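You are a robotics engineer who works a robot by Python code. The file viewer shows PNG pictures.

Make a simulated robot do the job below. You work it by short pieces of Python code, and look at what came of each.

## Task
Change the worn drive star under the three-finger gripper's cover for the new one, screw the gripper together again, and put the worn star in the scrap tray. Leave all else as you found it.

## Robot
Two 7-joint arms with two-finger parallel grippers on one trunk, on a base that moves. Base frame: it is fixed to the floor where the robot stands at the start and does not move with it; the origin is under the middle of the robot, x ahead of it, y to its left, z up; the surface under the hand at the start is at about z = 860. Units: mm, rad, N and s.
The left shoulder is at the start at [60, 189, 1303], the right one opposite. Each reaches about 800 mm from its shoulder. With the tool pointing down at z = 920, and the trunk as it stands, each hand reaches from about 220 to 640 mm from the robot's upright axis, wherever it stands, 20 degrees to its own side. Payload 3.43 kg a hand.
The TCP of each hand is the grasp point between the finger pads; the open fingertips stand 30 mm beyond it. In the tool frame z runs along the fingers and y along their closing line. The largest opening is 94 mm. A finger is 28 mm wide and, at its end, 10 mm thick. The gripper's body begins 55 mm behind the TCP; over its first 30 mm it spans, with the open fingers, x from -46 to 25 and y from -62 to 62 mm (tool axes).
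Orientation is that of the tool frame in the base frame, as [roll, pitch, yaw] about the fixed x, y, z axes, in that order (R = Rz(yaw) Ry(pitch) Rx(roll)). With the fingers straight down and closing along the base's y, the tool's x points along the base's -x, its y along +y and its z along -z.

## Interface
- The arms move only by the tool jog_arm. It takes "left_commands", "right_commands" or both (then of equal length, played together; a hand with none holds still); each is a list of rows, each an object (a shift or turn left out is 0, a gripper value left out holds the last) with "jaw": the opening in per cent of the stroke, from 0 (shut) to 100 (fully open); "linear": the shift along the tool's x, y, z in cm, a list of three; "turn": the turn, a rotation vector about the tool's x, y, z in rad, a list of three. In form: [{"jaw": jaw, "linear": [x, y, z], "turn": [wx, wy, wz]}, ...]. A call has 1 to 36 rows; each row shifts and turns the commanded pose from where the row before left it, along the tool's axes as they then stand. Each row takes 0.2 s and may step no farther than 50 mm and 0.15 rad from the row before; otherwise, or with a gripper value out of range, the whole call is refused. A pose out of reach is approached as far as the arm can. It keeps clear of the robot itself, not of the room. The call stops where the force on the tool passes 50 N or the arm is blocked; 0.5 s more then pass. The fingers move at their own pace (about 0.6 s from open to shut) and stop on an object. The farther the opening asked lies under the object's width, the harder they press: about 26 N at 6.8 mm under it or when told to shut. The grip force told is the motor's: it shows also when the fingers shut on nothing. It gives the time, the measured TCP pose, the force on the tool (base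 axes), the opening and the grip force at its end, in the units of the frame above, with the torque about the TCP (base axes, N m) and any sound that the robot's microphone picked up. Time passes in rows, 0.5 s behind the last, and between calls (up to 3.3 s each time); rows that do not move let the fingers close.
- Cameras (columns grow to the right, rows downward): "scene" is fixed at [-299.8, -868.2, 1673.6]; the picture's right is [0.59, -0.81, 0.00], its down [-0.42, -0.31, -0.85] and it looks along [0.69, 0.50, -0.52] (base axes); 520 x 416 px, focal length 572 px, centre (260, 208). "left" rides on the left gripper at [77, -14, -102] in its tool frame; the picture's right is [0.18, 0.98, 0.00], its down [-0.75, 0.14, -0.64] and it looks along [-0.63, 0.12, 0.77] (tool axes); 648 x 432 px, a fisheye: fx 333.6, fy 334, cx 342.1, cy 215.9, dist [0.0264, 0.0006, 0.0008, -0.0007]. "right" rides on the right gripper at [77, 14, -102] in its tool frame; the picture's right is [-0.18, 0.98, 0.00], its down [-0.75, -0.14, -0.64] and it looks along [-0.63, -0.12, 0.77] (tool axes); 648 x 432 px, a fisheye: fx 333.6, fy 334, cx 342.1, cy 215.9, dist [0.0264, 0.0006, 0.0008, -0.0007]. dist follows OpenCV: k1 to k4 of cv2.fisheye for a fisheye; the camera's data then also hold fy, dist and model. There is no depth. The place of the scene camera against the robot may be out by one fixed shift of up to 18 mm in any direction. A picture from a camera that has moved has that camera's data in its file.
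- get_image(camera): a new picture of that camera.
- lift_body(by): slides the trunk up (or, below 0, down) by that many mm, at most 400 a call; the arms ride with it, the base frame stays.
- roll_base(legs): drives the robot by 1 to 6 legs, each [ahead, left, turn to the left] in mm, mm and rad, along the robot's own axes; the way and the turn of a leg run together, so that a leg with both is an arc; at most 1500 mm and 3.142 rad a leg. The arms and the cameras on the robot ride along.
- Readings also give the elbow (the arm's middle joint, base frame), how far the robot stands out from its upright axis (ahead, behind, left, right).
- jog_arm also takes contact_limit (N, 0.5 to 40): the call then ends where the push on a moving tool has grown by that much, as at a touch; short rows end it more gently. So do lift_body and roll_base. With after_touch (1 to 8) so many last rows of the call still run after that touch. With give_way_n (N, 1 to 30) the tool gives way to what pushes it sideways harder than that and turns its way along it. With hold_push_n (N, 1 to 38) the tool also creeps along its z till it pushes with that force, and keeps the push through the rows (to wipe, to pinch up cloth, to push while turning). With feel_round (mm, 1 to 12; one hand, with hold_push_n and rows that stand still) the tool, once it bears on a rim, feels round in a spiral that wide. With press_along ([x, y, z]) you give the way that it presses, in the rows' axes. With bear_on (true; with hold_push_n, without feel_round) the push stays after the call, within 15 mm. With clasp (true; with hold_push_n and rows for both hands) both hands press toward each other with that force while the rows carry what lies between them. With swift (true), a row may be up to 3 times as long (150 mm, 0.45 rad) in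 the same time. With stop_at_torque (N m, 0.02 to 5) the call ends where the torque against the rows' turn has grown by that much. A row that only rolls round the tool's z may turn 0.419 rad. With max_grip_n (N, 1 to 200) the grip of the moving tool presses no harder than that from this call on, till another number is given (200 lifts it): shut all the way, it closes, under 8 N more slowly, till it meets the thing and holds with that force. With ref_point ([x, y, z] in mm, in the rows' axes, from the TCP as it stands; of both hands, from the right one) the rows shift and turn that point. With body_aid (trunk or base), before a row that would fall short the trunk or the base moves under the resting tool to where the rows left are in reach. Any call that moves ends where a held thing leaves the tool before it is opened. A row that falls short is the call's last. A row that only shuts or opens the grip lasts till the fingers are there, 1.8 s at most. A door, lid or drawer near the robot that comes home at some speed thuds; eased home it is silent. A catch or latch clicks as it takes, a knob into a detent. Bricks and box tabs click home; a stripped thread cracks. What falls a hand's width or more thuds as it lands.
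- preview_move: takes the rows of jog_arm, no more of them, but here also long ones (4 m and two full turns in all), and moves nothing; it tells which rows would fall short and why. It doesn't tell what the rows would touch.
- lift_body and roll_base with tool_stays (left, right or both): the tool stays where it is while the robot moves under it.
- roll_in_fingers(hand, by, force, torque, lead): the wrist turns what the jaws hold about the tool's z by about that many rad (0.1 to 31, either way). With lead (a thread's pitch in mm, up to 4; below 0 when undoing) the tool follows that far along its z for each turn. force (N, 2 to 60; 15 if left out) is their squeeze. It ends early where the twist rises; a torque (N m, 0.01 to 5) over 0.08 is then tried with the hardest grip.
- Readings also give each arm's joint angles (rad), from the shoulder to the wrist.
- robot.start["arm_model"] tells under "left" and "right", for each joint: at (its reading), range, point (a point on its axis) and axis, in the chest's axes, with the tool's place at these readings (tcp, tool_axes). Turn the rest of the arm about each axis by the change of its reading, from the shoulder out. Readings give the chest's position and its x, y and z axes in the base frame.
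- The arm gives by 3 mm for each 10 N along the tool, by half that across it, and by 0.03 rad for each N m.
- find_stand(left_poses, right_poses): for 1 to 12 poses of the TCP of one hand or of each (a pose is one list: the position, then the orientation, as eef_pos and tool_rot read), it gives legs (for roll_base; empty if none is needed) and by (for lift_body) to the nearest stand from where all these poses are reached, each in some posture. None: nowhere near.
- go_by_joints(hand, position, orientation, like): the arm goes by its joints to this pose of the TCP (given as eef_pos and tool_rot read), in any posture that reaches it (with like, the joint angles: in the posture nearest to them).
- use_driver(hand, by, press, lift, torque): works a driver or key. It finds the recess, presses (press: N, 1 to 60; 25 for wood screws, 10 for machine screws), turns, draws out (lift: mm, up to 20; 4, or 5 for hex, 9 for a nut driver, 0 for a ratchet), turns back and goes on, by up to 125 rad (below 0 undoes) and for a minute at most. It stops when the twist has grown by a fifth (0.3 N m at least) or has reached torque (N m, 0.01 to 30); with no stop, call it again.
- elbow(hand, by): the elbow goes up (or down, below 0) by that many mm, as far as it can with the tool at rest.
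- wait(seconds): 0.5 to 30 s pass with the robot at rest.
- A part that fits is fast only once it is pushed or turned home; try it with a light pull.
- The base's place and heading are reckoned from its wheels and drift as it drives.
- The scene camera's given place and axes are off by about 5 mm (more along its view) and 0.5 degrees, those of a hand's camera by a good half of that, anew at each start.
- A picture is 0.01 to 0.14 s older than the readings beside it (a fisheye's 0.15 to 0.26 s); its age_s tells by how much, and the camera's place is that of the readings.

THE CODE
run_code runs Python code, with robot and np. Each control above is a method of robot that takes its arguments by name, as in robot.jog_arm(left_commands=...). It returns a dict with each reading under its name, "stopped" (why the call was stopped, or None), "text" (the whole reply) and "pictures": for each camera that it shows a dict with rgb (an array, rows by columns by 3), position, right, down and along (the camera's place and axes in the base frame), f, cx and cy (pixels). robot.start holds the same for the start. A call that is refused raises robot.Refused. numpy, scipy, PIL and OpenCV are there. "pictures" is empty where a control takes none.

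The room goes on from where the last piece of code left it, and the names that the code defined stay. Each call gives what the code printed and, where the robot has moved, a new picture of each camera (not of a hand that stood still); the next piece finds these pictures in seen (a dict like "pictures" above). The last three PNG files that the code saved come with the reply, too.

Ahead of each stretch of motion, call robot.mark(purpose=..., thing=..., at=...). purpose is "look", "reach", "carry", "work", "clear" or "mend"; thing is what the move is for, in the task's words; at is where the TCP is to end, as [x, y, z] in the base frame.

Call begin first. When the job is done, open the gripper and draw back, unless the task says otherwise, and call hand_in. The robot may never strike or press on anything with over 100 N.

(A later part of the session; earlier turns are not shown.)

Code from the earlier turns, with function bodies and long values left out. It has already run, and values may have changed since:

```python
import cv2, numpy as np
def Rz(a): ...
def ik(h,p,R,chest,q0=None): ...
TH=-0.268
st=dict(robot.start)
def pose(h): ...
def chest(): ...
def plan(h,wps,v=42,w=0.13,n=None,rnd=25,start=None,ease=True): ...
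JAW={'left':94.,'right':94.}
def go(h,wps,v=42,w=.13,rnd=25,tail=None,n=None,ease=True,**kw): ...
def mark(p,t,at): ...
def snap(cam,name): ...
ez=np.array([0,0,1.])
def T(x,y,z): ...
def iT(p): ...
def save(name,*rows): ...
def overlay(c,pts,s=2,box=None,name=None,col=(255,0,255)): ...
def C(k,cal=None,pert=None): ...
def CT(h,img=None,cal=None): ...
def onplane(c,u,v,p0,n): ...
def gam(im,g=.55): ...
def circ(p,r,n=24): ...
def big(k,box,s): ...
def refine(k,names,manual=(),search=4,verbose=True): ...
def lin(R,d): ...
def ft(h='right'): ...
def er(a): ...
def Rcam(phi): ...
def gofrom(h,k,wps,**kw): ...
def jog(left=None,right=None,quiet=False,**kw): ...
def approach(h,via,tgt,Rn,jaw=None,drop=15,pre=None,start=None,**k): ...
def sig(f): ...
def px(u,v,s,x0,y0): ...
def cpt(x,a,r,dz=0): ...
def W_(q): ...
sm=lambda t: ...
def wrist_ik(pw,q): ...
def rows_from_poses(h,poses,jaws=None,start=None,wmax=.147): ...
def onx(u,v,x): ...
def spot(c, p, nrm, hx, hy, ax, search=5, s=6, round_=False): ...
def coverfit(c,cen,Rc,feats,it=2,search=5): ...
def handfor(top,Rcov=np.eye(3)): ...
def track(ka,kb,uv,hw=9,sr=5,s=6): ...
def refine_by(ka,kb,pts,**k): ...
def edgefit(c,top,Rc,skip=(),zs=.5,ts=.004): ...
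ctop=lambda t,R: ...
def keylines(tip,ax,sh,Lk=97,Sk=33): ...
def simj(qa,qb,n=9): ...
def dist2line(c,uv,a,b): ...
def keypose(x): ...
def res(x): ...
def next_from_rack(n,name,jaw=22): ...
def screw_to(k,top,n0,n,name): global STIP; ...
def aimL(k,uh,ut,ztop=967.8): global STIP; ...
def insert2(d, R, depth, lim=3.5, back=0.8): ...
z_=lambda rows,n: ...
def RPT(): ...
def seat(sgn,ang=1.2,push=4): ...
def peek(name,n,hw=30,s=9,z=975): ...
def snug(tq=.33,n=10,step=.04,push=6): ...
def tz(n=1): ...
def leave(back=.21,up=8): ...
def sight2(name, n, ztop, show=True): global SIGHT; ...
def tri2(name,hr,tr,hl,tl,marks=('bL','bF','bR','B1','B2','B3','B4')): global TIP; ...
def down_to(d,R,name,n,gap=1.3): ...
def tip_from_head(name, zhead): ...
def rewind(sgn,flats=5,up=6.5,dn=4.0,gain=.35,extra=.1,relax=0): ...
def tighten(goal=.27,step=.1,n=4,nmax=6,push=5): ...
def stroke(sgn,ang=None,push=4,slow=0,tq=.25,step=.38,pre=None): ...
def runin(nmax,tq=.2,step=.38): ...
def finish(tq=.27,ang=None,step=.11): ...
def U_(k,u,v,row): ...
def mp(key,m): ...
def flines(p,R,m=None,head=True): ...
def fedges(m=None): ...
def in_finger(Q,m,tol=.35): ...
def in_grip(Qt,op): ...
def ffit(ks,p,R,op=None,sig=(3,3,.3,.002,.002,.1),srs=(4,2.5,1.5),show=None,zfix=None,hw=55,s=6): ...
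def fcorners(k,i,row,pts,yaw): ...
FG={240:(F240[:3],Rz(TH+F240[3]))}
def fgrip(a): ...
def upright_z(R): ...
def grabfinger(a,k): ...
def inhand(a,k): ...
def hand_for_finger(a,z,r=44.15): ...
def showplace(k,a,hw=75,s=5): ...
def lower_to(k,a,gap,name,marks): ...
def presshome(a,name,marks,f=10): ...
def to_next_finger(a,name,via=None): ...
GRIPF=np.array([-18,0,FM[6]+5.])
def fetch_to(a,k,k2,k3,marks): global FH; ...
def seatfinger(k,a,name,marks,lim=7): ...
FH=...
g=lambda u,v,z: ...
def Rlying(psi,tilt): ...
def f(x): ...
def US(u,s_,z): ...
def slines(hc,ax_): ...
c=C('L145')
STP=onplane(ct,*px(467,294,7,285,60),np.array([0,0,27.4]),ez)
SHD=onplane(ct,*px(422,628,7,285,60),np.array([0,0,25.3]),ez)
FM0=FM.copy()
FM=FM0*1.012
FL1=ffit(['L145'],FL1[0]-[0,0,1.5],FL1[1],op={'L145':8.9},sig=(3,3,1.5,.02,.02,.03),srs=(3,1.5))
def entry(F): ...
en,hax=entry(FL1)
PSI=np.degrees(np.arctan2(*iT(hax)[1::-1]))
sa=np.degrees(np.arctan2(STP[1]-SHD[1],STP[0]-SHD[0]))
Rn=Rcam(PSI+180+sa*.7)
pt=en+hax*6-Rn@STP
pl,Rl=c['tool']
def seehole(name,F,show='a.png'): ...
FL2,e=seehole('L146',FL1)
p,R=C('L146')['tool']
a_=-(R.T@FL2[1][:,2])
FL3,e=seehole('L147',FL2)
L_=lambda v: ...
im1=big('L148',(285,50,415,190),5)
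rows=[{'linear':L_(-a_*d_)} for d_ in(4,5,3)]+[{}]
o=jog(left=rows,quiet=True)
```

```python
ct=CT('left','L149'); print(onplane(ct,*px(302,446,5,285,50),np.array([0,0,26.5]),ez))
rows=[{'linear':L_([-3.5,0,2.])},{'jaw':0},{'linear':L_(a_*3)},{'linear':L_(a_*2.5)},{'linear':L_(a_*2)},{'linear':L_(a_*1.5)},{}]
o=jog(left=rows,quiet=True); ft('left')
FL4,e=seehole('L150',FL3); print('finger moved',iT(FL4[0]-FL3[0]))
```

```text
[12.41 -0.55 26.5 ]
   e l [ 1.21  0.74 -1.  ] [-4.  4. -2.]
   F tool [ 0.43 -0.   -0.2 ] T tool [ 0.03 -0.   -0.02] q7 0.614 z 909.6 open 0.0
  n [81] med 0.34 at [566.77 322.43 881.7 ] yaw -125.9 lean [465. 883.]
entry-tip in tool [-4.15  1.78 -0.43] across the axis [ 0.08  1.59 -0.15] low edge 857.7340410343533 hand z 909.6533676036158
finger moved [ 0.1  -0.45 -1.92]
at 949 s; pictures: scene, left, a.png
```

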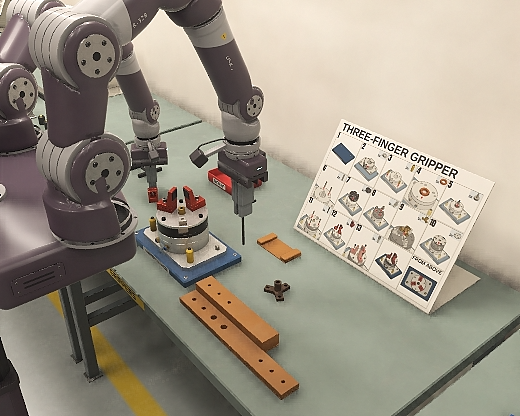

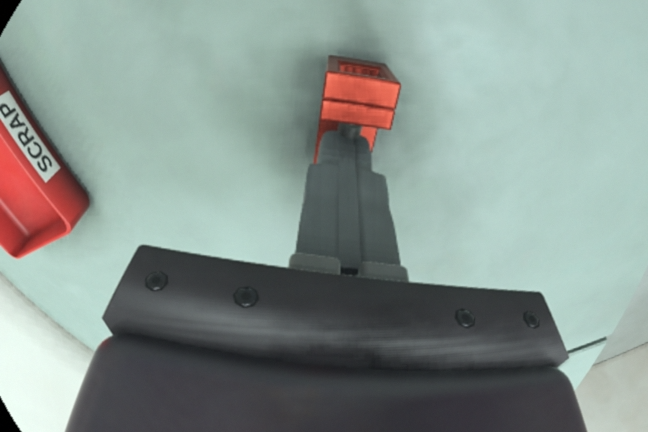

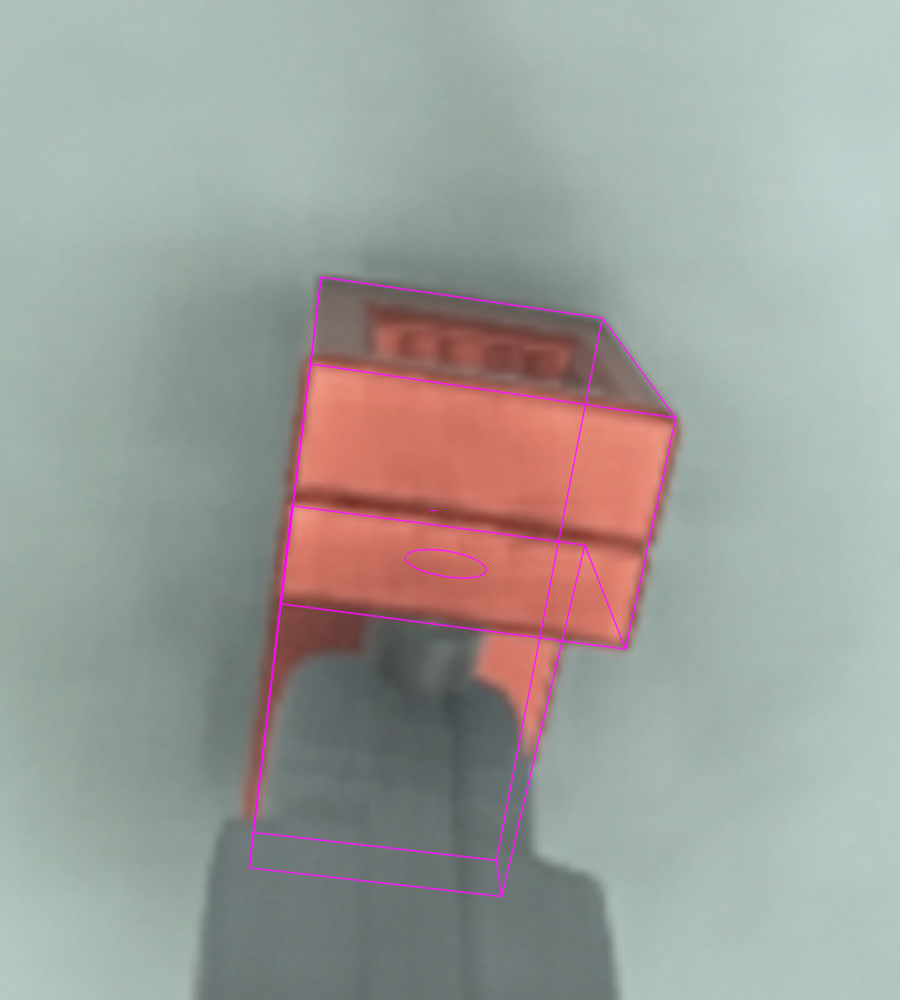

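```python
rows=[{'linear':L_(a_*d_+[0,.3,0])} for d_ in(2,1.8,1.2)]+[{}]
o=jog(left=rows,quiet=True); ft('left')
FL5,e=seehole('L151',FL4)
ch=chest(); q0=np.array(st['left_joint angles'])
Ff=(np.r_[FL5[0][:2],884.2],Rlying(62.4,.09))
def hand_on(F,th,xc,zc,cam):
    # hand whose axis makes th with the post; fingertip centre at (xc,zc) of the finger
    t=np.radians(th); z=-(F[1]@[np.sin(t),0,np.cos(t)]); x=cam*(F[1]@[np.cos(t),0,-np.sin(t)]); R=np.c_[x,np.cross(z,x),z]
    return F[0]+F[1]@[xc,0,zc]-z*30,R
for th in(70,65,60,55,50):
    p,R=hand_on(Ff,th,-18,27,1); q,e=ik('left',p,R,ch,q0)
    print(th,'tilt',round(np.degrees(np.arccos(-R[2,2]))),q.round(2),round(e,1),'low corner',round(min((p+R@[sx,0,30])[2] for sx in(-14,14)),1),end=' | ')
    for psi in(62,35):
        Fu=(T(600,360,860.3),Rz(TH+np.radians(psi+180))); p2,R2=hand_on(Fu,th,-18,27,1); q2,e2=ik('left',p2,R2,ch,np.r_[q0[:4],-1 if psi==62 else -2,.5,1.5 if psi==62 else 2]); 
        print(psi,q2.round(2),round(e2,1),'cam low',round(min((p2+R2@v)[2] for v in([90,-14,-91],[109,-14,-114]))),end=' ')
    print()
```

```text
e l [ 0.68 -0.4  -0.39] [-4.  4. -2.]
   F tool [ 0.14 -0.   -0.5 ] T tool [0.04 0.04 0.02] q7 0.62 z 909.7 open 0.0
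  n [76] med 0.21 at [566.45 321.07 881.97] yaw -134.0 lean [474. 878.]
entry-tip in tool [-9.21  0.5  -1.24] across the axis [ 0.05  0.21 -0.65] low edge 858.0106050410917 hand z 909.1039321674571
70 tilt 15 [0.5  1.09 0.64 0.92 0.22 0.72 0.42] 0.0 low corner 865.1 | 62 [ 0.03  1.06  1.66  0.05 -1.9   0.96  2.76] 23.4 cam low 834 35 [ 0.23  0.95  1.66  0.37 -2.66  0.96  3.  ] 31.2 cam low 834 
65 tilt 20 [0.52 1.18 0.57 0.85 0.25 0.85 0.38] 0.0 low corner 863.9 | 62 [ 0.03  0.99  1.66  0.15 -1.89  0.96  2.78] 7.7 cam low 849 35 [ 0.23  0.87  1.66  0.48 -2.66  0.96  3.  ] 19.6 cam low 849 
60 tilt 25 [0.54 1.32 0.36 0.89 0.27 0.96 0.35] 0.0 low corner 862.8 | 62 [ 0.04  0.93  1.42  0.59 -1.98  0.96  2.93] 0.0 cam low 865 35 [ 0.24  0.8   1.66  0.56 -2.67  0.93  3.  ] 14.0 cam low 865 
55 tilt 30 [ 0.56  1.6  -0.21  1.23  0.31  0.96  0.31] 9.4 low corner 861.7 | 62 [ 0.07  0.85  1.45  0.62 -1.96  0.86  2.89] 0.0 cam low 881 35 [ 0.26  0.72  1.66  0.62 -2.69  0.82  3.  ] 10.7 cam low 881 
50 tilt 35 [ 0.58  1.61 -0.21  1.24  0.34  0.96  0.27] 24.8 low corner 860.7 | 62 [ 0.1   0.76  1.52  0.58 -1.92  0.75  2.8 ] 0.0 cam low 896 35 [ 0.29  0.65  1.66  0.66 -2.71  0.7   3.  ] 6.6 cam low 896
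at 950 s; pictures: scene, left, a.png
```

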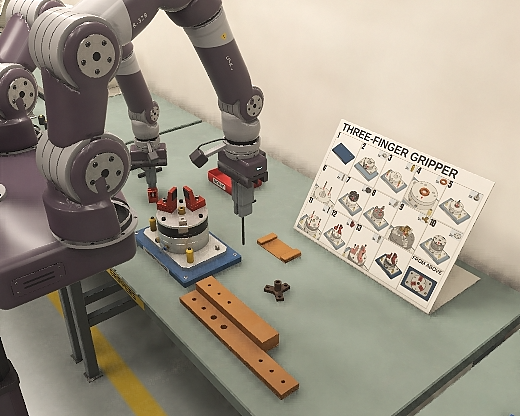

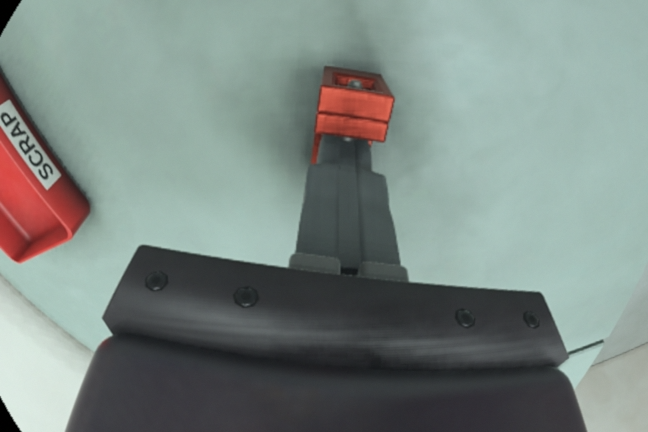

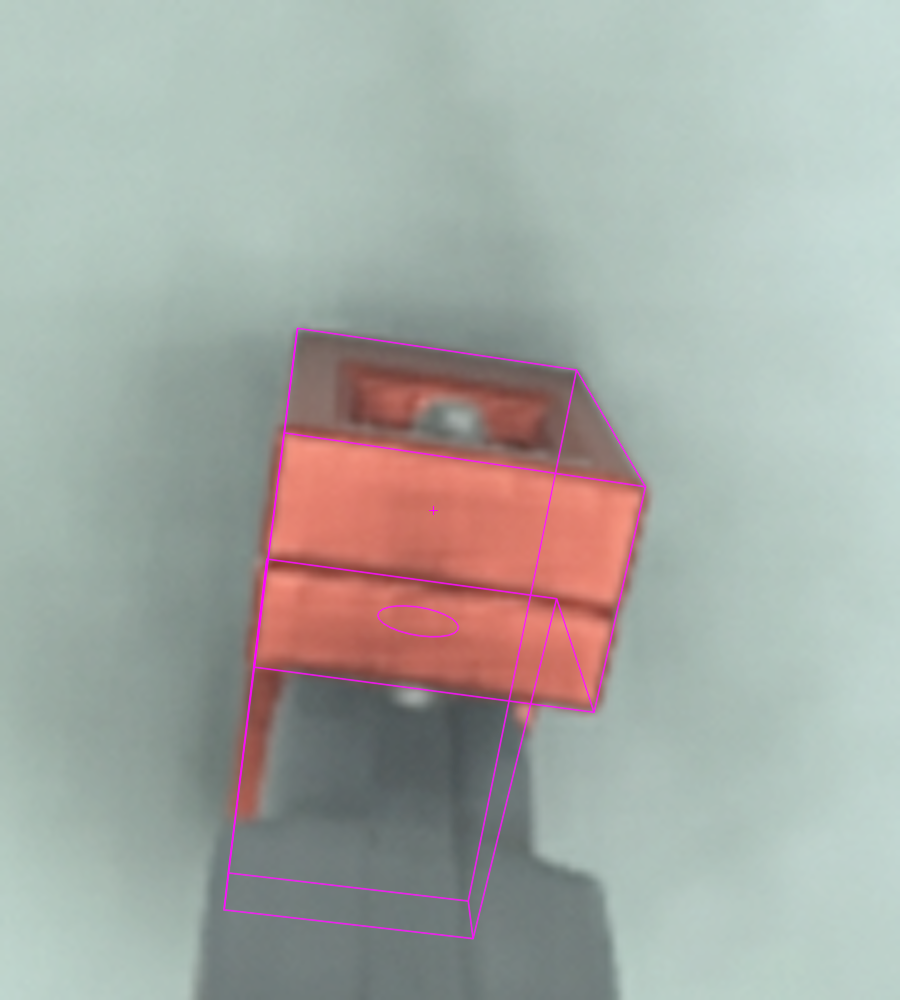

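```python
psi=np.degrees(np.arctan2(*iT(FL5[1][:,2])[1::-1])); print(psi)
Ff=(np.r_[FL5[0][:2],884.2]+er(psi)*.6,Rlying(psi,.09))
pG,RG=hand_on(Ff,63,-18.5,27,1); print(iT(pG),min((pG+RG@[sx,0,30])[2] for sx in(-14,14)))
pl,Rl=pose('left'); JAW['left']=0
rows=[{'linear':L_([-4,0,-3])},{'linear':L_([-3,0,-3]),'jaw':22/.94}]
st0=(pl+Rl@[-7,0,-6],Rl); JAW['left']=22
rows+=plan('left',[(pG-RG[:,2]*22,RG,42),(pG-RG[:,2]*12,RG,42)],start=st0,v=12,w=.11,rnd=4)+[{'linear':L_([0,0,d_])} for d_ in(5,4.5,2.5)]+[{}]
# stand-up path
GIN=(RG.T@(Ff[0]-pG),RG.T@Ff[1])
def fin_pose(cen,zlow,psi,el):
    # finger with its post toward psi at elevation el, lowest inner edge at zlow
    R=Rlying(psi,np.radians(el)); return np.r_[cen[:2],zlow]-R@mp((0,0,0),FM),R
def hand_of_f(F): R=F[1]@GIN[1].T; return F[0]-R@GIN[0],R
e0=Ff[0]+Ff[1]@mp((0,0,0),FM); e1=T(590,395,0)
N=16; PS=[]
for t in np.arange(1,N+1)/N:
    PS.append(hand_of_f(fin_pose(e0+(e1-e0)*sm(t),860.3+np.interp(t,[0,.12,.3,.7,1],[0,6,12,12,5]),psi+6*t,5.2+(81-5.2)*sm((t-.05)/.95)*.6+(81-5.2)*.4*max(0,t-.05)/.95)))
r2=rows_from_poses('left',PS,start=(pG,RG))
print(len(rows),robot.preview_move(left_commands=z_(rows+r2+[lin(PS[-1][1],[0,0,-6])],len(rows)+len(r2)+1))['text'])
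p2,R2=PS[-1]; print('camera corners',[iT(p2+R2@v).round() for v in([90,-14,-91],[109,-14,-114])],'wrist',iT(p2-R2[:,2]*205).round(),'tilt',np.degrees(np.arccos(-R2[2,2])))
```

```text
61.62248378639396
[585.61 356.54 896.05] 862.9926053940255
12 every row is in reach
camera corners [array([545., 249., 891.]), array([534., 222., 889.])] wrist [ 517.  218. 1031.] tilt 53.99999999999999
at 950 s; pictures: scene
```

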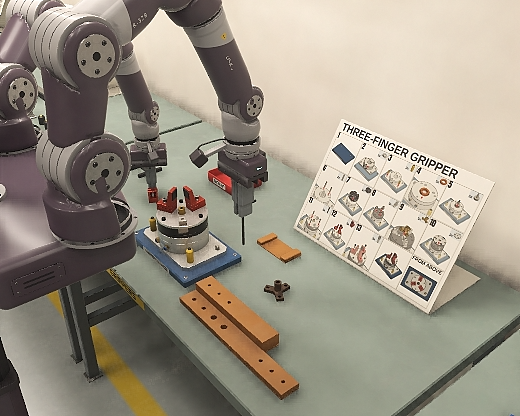

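```python
mark('reach','finger',pG)
o=jog(left=rows,quiet=True); ft('left'); snap('left','L152')
F6=ffit(['L152'],*Ff,op={'L152':42},sig=(3,3,2,.01,.01,.02),srs=(5,2.5,1.5),show='a.png',hw=80,s=5); p,R=C('L152')['tool']
print('in tool',R.T@(F6[0]-p),'planned',GIN[0])
```

```text
e l [-1.99  1.06 -1.05] [-4.  6. -0.]
   F tool [ 0.32  0.71 -0.09] T tool [-0.03 -0.01 -0.01] q7 0.358 z 895.4 open 42.0
  n [113] med 0.4 at [564.26 321.19 879.76] yaw -119.7 lean [481. 871.]
in tool [31.95 -0.52 30.24] planned [32.46  0.   25.77]
at 952 s; pictures: scene, left, a.png
```

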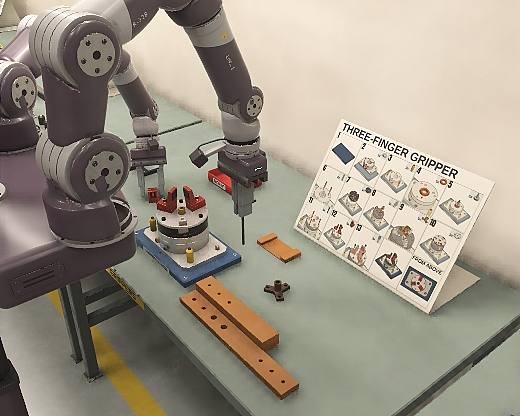

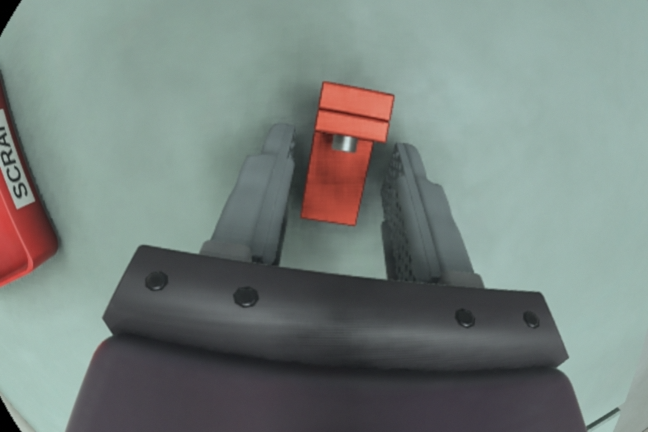

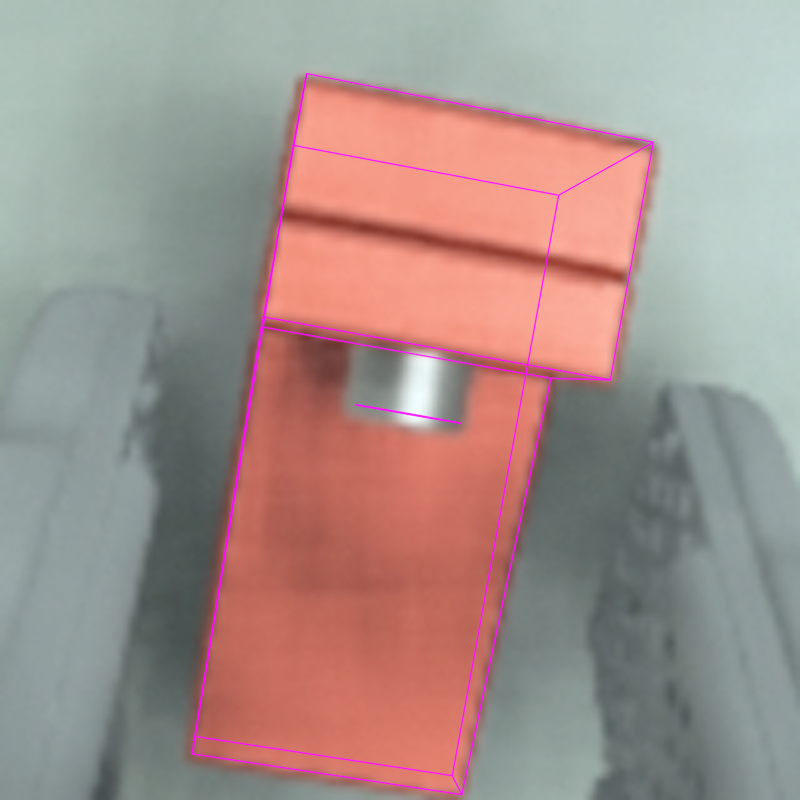

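```python
p,R=pose('left')
o=jog(left=[lin(R,np.array([0,0,-1.8])+R[:,0]*.5)]*4,contact_limit=3,quiet=True); print(o['stopped']); ft('left')
o=jog(left=[lin(R,[0,0,.8]),{'jaw':30/.94},{'jaw':0},{},{}],quiet=True); ft('left'); print(st['left_finger_force'])
snap('left','L153'); p,R=C('L153')['tool']
F7=ffit(['L153'],np.r_[F6[0][:2],883],F6[1],op={'L153':25.4},sig=(3,3,2,.01,.01,.02),srs=(5,2.5,1.5),show='a.png',hw=80,s=5); print('in tool',R.T@(F7[0]-p),'low corner',min((p+R@[sx,0,30])[2] for sx in(-14,14)))
```

```text
stopped in row 3 (left hand): the force on the tool changed by as much as was asked; the commanded pose now lies on the row's line, as far along as the tool got
   F tool [ 0.9  -1.18 -0.07] T tool [0.01 0.01 0.  ] q7 0.358 z 893.3 open 42.0
   e l [0.82 1.16 1.6 ] [ 3. -3.  0.]
   F tool [ 0.49  0.58 -0.13] T tool [-0.02  0.05 -0.02] q7 0.36 z 895.7 open 25.7
26.3
  n [69] med 0.32 at [563.71 320.84 880.98] yaw -116.9 lean [481. 871.]
in tool [33.04  0.49 28.29] low corner 862.1425484676745
at 955 s; pictures: scene, left, a.png
```

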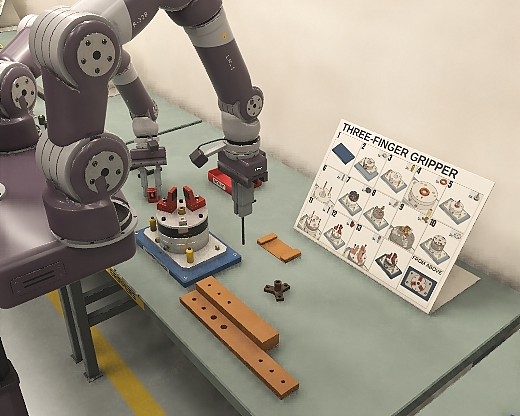

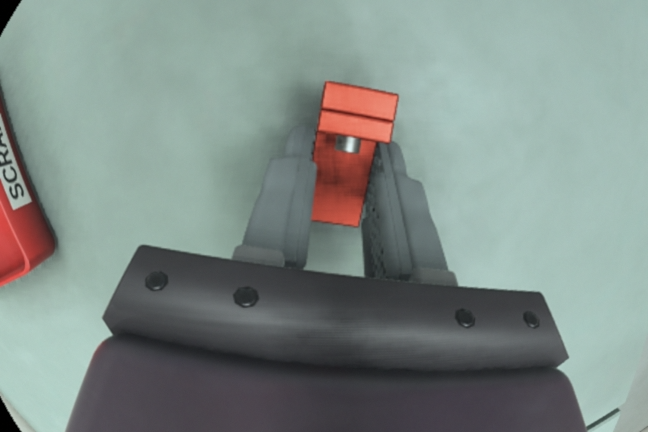

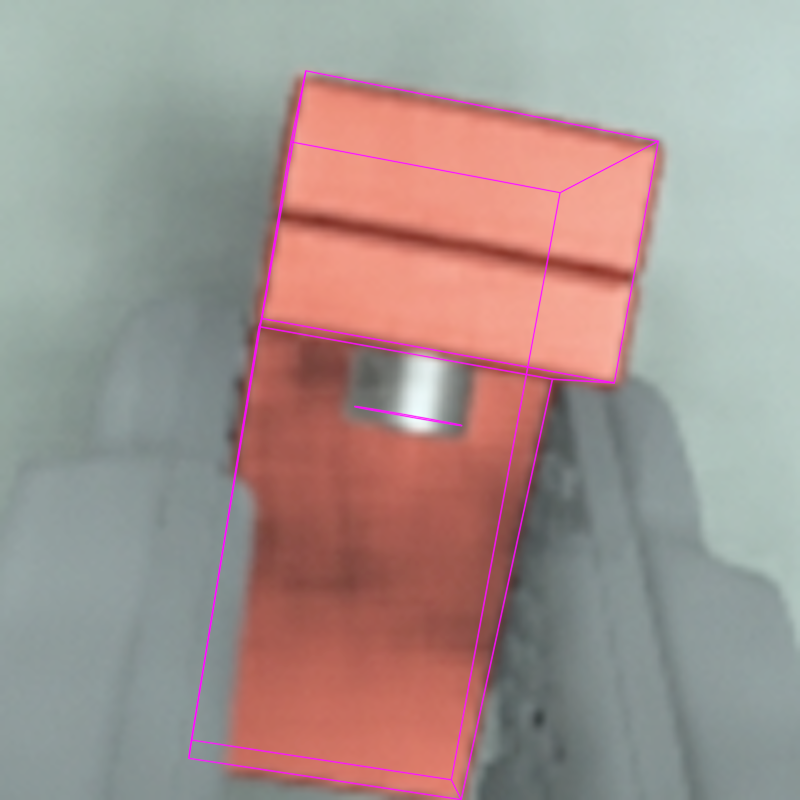

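```python
p,R=pose('left'); GIN=(np.array([33,.4,26.6]),R.T@Rlying(psi,.09))
F_=(p+R@GIN[0],R@GIN[1]); e0=F_[0]+F_[1]@mp((0,0,0),FM); e1=T(592,402,0); print(e0[2])
N=18; PS=[]
for t in np.arange(1,N+1)/N:
    PS.append(hand_of_f(fin_pose(e0+(e1-e0)*sm(t),860.3+np.interp(t,[0,.12,.3,.7,1],[0,6,12,12,6]),psi+6*t,5.2+(81-5.2)*sm((t-.05)/.95)*.6+(81-5.2)*.4*max(0,t-.05)/.95)))
r2=rows_from_poses('left',PS)+[{}]
print(robot.preview_move(left_commands=z_(r2,len(r2)))['text'])
mark('carry','finger',PS[-1][0]-[0,0,6])
o=jog(left=r2); ft('left'); snap('left','L154'); save('a.png',big('L154',(260,40,440,250),4))
```

```text
859.1630243075048
every row is in reach
t 959.1 stopped: None
  left [661.3, 206.7, 911.1] [-3.134, 0.943, -2.222] F [-0.4, -0.6, -0.9] T [0.05, 0.01, -0.01] open 25.7 25.8 q [0.117, 0.747, 1.587, 0.517, -1.852, 0.831, 2.801]
  > left joints allow a turn about the tool's z of: [6.109, -0.175]
   e l [ 1.34 -2.23  0.38] [-2. -4.  1.]
   F tool [ 1.15 -0.05 -0.05] T tool [-0.01 -0.03  0.04] q7 2.801 z 911.1 open 25.7
at 959 s; pictures: scene, left, a.png
```

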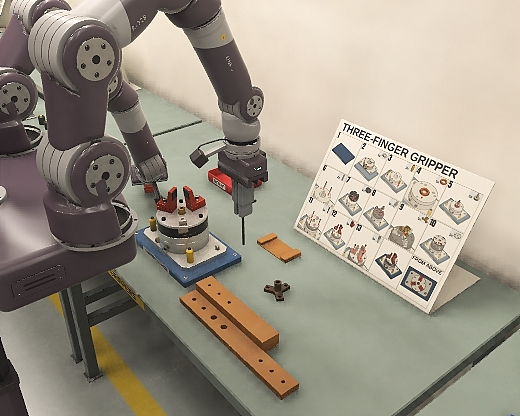

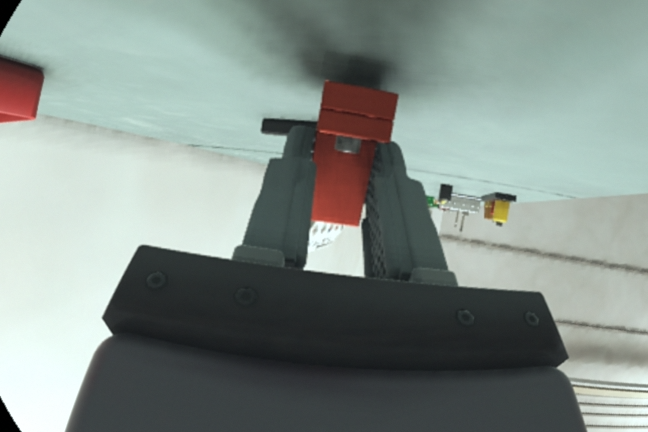

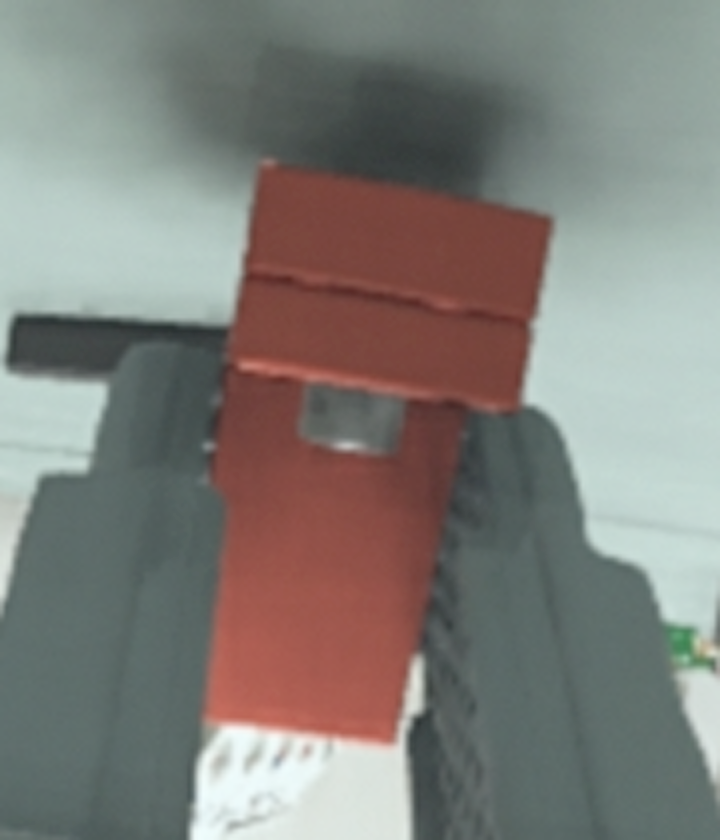

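```python
p,R=pose('left')
o=jog(left=[lin(R,[0,0,-2.5])]*4,contact_limit=3,quiet=True); print(o['stopped'],p[2]-pose('left')[0][2]); ft('left')
if o['stopped']:
    o=jog(left=[{'jaw':29/.94},{'jaw':34/.94},{'jaw':42/.94},{},{}],quiet=True); print([l_ for l_ in o['text'].split('\n') if 'heard' in l_])
snap('left','L155'); p,R=C('L155')['tool']
Fe=(p+R@GIN[0],R@GIN[1]); e_=Fe[0]+Fe[1]@mp((0,0,0),FM); Ru=Rz(TH+np.radians(psi+6+180))
FU=ffit(['L155'],np.r_[e_[:2],860.3]-Ru@mp((0,0,0),FM),Ru,op={'L155':42},sig=(3,3,2,.005,.005,.05),srs=(7,3,1.5),show='a.png',hw=80,s=5)
```

```text
stopped in row 4 (left hand): the force on the tool changed by as much as was asked; the commanded pose now lies on the row's line, as far along as the tool got 3.8999999999999773
   F tool [-0.75 -0.85 -0.67] T tool [0.02 0.   0.01] q7 2.843 z 907.2 open 25.7
   e l [0.09 1.17 0.2 ] [1. 2. 2.]
[]
  n [113] med 0.24 at [581.03 372.62 860.02] yaw -112.4 lean [-2. -5.]
at 962 s; pictures: scene, left, a.png
```

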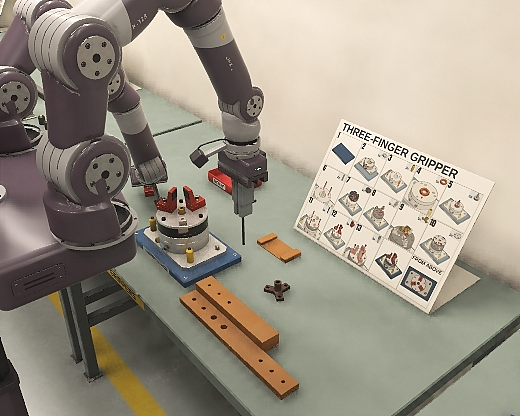

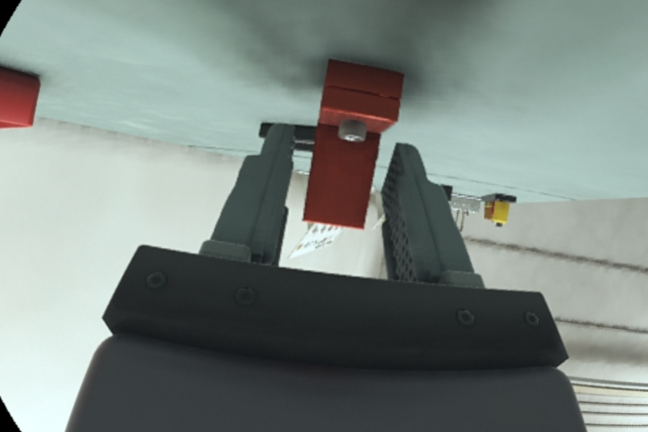

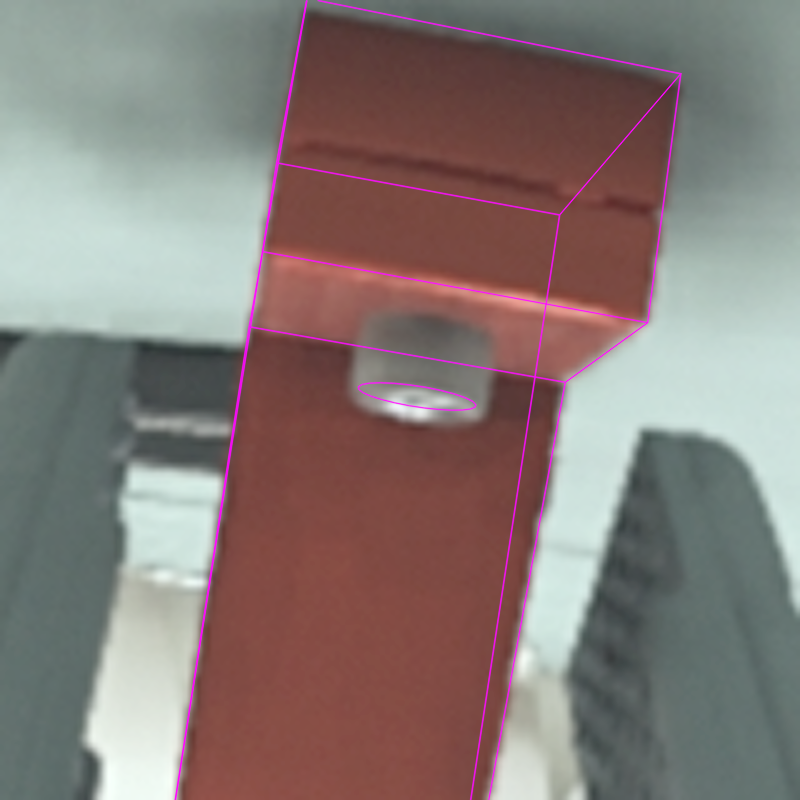

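```python
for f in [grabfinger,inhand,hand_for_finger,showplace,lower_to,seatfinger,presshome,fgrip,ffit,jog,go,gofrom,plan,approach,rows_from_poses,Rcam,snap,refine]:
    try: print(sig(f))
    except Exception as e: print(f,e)
print(FG, GRIPF, FH, FU)
print(pose('left'),pose('right'),JAW)
```

```text
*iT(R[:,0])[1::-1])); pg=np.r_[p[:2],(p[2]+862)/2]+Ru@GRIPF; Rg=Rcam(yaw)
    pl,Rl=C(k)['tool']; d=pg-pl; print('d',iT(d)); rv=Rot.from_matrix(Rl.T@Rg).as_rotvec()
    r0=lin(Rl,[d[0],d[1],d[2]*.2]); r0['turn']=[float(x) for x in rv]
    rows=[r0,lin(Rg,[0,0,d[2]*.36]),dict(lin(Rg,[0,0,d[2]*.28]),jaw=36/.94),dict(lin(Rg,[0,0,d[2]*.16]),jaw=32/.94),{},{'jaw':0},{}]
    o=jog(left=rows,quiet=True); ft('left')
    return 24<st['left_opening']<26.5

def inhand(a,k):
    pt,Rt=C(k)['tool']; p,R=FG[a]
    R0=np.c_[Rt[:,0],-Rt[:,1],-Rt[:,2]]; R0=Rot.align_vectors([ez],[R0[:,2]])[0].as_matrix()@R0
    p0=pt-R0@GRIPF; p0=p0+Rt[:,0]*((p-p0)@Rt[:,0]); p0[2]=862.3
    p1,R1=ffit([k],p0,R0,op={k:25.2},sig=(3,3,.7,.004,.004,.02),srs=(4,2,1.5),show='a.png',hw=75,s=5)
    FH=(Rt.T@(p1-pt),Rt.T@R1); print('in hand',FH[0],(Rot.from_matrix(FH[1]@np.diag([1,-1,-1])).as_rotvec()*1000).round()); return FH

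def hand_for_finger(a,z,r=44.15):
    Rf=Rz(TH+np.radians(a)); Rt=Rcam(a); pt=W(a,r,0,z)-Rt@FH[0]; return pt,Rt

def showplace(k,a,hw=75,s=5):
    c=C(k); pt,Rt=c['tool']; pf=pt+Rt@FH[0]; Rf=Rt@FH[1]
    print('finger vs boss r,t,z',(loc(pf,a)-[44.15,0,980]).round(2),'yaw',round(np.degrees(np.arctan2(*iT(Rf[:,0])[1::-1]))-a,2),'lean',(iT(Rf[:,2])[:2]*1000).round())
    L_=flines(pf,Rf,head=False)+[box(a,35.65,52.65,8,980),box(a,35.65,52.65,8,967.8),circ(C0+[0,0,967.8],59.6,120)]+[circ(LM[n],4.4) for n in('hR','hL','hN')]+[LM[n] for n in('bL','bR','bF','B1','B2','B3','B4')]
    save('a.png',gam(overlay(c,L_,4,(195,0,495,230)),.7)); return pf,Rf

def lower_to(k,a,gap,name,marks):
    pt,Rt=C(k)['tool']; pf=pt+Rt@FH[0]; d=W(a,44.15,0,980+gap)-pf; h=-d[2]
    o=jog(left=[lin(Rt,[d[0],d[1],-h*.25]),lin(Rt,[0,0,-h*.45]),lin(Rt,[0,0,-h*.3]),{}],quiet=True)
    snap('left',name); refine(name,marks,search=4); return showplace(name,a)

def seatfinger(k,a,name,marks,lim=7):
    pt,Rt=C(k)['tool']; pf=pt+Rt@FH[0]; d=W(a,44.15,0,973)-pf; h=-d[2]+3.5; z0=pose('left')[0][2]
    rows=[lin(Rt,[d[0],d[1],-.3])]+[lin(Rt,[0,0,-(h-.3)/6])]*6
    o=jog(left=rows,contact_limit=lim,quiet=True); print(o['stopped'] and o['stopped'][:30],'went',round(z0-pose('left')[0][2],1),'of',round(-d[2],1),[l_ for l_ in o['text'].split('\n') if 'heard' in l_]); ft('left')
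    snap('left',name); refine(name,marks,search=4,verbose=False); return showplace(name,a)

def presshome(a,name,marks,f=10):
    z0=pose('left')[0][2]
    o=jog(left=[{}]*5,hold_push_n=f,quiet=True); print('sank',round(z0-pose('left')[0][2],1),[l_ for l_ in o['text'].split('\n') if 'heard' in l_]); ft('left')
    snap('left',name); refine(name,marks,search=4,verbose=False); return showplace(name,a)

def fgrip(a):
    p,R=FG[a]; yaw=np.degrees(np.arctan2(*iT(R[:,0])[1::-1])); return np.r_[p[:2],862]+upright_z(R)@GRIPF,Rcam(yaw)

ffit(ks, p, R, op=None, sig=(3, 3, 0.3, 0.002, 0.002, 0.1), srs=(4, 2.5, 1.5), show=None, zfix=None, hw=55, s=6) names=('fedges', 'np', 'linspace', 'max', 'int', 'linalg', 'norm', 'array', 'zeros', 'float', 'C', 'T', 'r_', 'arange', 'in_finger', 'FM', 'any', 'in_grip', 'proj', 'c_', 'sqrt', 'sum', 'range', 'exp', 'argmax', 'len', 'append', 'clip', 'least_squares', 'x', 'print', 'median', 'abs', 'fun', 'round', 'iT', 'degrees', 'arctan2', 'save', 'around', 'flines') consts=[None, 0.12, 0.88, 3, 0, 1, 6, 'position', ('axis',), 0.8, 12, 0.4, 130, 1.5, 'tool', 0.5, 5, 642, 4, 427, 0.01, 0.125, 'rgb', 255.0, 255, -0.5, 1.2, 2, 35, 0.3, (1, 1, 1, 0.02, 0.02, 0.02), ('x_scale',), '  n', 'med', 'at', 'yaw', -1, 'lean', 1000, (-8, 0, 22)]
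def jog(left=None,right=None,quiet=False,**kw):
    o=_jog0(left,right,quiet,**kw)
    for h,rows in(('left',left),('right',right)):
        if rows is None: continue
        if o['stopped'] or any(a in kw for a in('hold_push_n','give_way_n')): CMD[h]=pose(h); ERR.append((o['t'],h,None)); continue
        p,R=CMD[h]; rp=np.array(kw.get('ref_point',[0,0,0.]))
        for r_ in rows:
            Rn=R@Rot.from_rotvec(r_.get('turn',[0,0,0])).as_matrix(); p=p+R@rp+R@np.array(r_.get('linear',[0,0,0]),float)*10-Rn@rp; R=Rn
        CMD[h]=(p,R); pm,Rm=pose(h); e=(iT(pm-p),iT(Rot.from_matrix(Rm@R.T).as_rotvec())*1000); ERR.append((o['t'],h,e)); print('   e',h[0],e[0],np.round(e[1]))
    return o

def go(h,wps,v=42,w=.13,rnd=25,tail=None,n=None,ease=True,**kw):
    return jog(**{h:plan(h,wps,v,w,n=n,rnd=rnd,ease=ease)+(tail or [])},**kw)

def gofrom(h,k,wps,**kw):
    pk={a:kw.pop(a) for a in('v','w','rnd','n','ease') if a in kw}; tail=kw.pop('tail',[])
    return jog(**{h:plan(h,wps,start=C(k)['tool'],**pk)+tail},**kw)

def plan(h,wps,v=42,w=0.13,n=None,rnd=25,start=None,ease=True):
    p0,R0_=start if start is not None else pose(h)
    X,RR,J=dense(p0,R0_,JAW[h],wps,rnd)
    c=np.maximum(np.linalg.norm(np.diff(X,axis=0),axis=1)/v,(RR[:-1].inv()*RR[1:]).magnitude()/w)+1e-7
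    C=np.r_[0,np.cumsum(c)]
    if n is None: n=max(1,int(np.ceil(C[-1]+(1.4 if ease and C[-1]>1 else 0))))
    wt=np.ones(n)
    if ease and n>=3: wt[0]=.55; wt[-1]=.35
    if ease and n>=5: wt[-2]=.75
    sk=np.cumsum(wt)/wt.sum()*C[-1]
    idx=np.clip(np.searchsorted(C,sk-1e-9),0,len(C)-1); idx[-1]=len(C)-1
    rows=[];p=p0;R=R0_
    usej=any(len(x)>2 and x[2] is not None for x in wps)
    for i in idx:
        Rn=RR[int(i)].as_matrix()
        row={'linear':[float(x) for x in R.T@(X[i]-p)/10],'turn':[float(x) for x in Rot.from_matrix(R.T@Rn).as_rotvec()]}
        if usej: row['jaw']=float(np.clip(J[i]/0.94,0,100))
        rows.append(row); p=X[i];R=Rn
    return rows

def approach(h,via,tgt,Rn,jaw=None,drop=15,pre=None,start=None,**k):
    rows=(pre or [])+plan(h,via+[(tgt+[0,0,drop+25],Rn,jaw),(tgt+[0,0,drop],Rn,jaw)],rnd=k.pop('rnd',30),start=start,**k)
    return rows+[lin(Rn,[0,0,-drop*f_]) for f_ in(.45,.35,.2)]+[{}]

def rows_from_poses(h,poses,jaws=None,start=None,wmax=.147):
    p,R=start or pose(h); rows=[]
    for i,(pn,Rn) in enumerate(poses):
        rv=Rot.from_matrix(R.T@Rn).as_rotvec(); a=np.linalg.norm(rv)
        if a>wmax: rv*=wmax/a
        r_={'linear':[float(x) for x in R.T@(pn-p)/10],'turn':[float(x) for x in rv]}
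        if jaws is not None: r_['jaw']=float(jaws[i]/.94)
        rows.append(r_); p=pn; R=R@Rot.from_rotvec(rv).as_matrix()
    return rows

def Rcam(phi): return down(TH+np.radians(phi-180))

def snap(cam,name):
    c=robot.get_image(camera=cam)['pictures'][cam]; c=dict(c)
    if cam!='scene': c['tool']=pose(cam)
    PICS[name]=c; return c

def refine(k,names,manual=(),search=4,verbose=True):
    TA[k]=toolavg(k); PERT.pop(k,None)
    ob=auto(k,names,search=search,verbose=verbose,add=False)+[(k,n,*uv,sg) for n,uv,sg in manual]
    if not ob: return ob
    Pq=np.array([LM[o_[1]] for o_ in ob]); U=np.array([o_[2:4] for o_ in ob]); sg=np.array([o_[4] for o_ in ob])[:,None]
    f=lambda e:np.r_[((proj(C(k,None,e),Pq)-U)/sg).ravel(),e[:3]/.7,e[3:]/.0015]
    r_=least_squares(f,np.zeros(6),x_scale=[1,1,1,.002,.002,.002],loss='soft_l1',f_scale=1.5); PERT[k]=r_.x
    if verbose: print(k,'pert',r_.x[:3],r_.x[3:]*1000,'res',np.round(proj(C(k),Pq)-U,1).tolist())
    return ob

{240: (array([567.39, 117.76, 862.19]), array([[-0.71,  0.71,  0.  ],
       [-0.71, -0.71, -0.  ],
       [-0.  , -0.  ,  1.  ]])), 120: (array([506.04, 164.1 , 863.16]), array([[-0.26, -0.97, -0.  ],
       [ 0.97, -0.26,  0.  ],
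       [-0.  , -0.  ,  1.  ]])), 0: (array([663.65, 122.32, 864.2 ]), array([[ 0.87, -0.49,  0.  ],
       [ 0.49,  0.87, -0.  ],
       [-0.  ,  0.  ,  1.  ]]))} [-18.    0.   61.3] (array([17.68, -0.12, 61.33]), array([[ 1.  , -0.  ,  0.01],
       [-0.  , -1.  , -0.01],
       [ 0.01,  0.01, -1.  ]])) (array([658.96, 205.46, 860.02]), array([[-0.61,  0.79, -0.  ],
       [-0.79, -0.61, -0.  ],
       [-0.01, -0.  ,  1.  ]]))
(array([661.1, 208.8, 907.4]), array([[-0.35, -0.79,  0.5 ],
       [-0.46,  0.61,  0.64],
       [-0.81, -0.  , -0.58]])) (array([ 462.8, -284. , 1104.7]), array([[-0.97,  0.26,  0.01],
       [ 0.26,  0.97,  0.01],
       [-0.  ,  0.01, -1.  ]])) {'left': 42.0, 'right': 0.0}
at 962 s; pictures: none, as the robot has not moved
```

```python
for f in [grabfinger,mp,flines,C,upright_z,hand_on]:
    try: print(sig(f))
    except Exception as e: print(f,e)
print(FM0.shape if hasattr(FM0,'shape') else FM0); print(FM0)
c=snap('left','L156'); s=snap('scene','S156')
from PIL import Image
Image.fromarray(c['rgb']).resize((1296,864),Image.LANCZOS).save('a.png')
Image.fromarray(s['rgb']).resize((1040,832),Image.LANCZOS).save('b.png')
```

```text
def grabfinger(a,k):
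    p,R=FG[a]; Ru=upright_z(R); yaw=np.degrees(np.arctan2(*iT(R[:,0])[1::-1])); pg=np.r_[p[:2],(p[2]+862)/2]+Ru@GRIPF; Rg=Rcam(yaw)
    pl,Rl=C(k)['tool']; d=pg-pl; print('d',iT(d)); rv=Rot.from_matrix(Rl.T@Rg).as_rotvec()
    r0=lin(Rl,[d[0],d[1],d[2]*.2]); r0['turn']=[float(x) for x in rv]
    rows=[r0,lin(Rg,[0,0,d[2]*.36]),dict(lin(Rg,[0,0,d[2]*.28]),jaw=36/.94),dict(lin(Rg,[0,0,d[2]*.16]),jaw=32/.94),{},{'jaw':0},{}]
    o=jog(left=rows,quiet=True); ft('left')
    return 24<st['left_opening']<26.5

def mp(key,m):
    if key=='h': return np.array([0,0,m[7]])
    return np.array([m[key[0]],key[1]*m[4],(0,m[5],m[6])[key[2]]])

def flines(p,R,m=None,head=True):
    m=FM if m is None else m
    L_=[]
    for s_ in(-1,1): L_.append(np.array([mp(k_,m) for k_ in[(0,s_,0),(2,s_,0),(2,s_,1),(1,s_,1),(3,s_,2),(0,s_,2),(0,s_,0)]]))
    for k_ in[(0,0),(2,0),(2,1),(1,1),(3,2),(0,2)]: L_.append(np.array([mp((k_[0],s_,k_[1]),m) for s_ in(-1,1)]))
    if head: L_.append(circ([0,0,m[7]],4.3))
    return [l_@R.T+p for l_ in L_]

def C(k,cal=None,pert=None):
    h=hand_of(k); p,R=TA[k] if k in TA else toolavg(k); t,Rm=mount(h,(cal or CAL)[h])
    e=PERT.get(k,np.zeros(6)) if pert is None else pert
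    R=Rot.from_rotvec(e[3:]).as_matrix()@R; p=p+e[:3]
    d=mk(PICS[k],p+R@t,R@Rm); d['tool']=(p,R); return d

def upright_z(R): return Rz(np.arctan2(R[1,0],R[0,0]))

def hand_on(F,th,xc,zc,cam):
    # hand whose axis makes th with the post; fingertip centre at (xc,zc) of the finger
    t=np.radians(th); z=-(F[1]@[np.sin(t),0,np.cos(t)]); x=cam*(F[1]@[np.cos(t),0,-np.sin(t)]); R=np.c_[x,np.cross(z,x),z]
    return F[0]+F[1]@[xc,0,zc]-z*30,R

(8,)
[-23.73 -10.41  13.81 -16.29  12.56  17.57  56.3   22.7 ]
at 962 s; pictures: a.png, b.png
```

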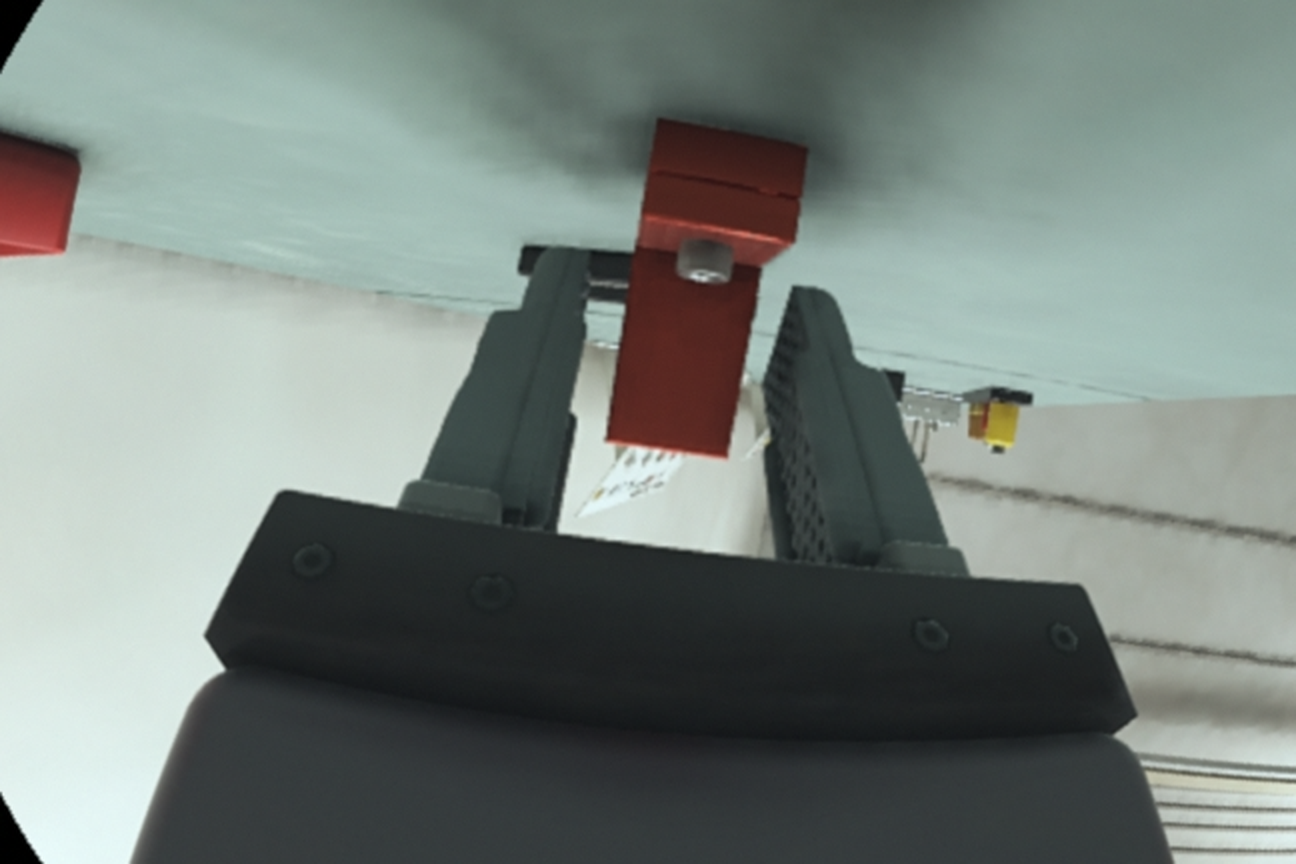

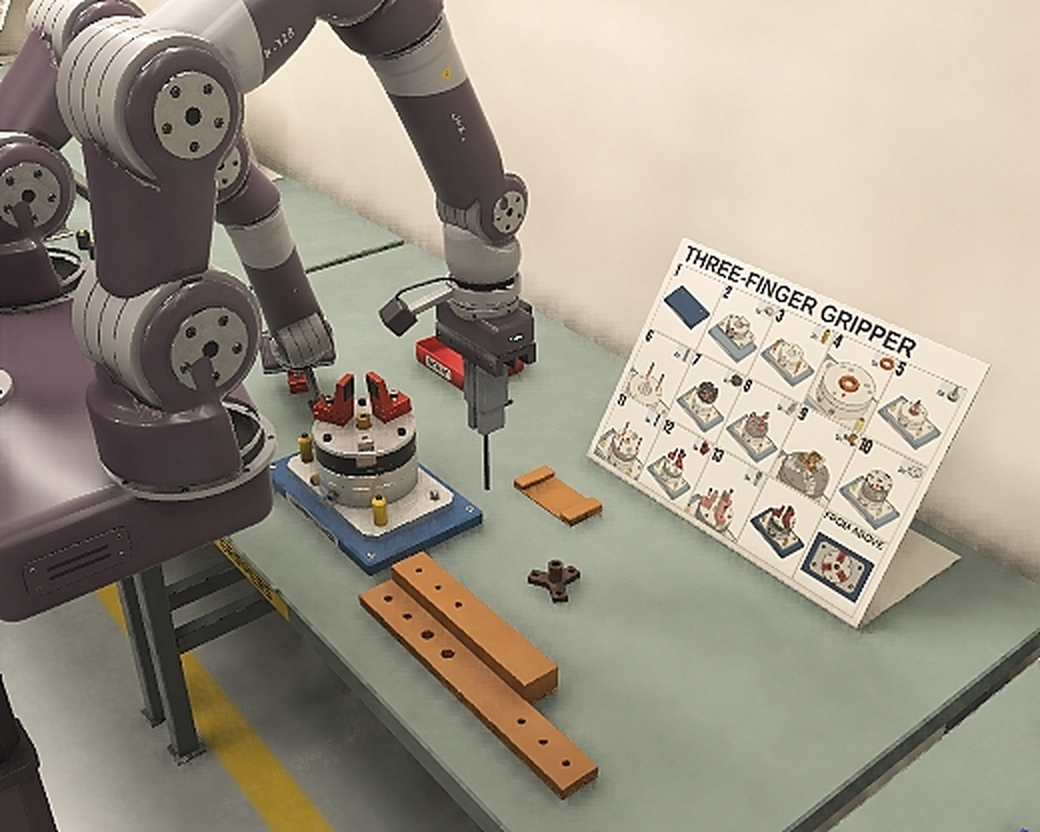

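```python
GRIPF0=GRIPF.copy()
GRIPF=np.array([-18,0,51.])
pU,RU=FU; yawU=np.degrees(np.arctan2(*iT(RU[:,0])[1::-1]))%360; print(yawU)
pg=np.r_[pU[:2],862]+upright_z(RU)@GRIPF; Rg=Rcam(yawU)
print(iT(pg), Rg.round(2))
rows=plan('left',[(pg,Rg)],v=20,w=.13)
print(len(rows))
pv=robot.preview_move(left_commands=rows); print(pv['text'][:900])
print(st['left_joints'] if 'left_joints' in st else [k for k in st])
```

```text
247.6298199296927
[587.88 389.26 913.  ] [[-0.61 -0.79  0.  ]
 [-0.79  0.61  0.  ]
 [ 0.    0.   -1.  ]]
9
every row is in reach
['stopped', 'text', 't', 'left_eef_pos', 'left_tool_rot', 'left_contact_force', 'left_wrist_torque', 'left_opening', 'left_finger_force', 'left_joint angles', 'left_elbow', 'right_eef_pos', 'right_tool_rot', 'right_contact_force', 'right_wrist_torque', 'right_opening', 'right_finger_force', 'right_joint angles', 'right_elbow', 'trunk travel left (down, up)', 'robot x, y, heading', 'stands out', 'chest position', 'chest axes', 'pictures', 'arm_model', "left joints allow a turn about the tool's z of", 'left_mean force', 'right_mean force', "right joints allow a turn about the tool's z of", 'turned', 'stopped in row 4 (right hand)', 'stopped in row 7 (right hand)', 'stopped in row 2 (left hand)', 'stopped in row 4 (left hand)', 'stopped in row 5 (left hand)', 'stopped in row 7 (left hand)', 'stopped in row 6 (left hand)', 'stopped in row 5 (right hand)', 'heard', 'stopped in row 8 (right hand)', 'stopped in row 9 (left hand)', 'stopped in row 11 (right hand)', 'stopped in row 25 (right hand)', 'stopped in row 3 (left hand)']
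at 962 s; pictures: scene
```

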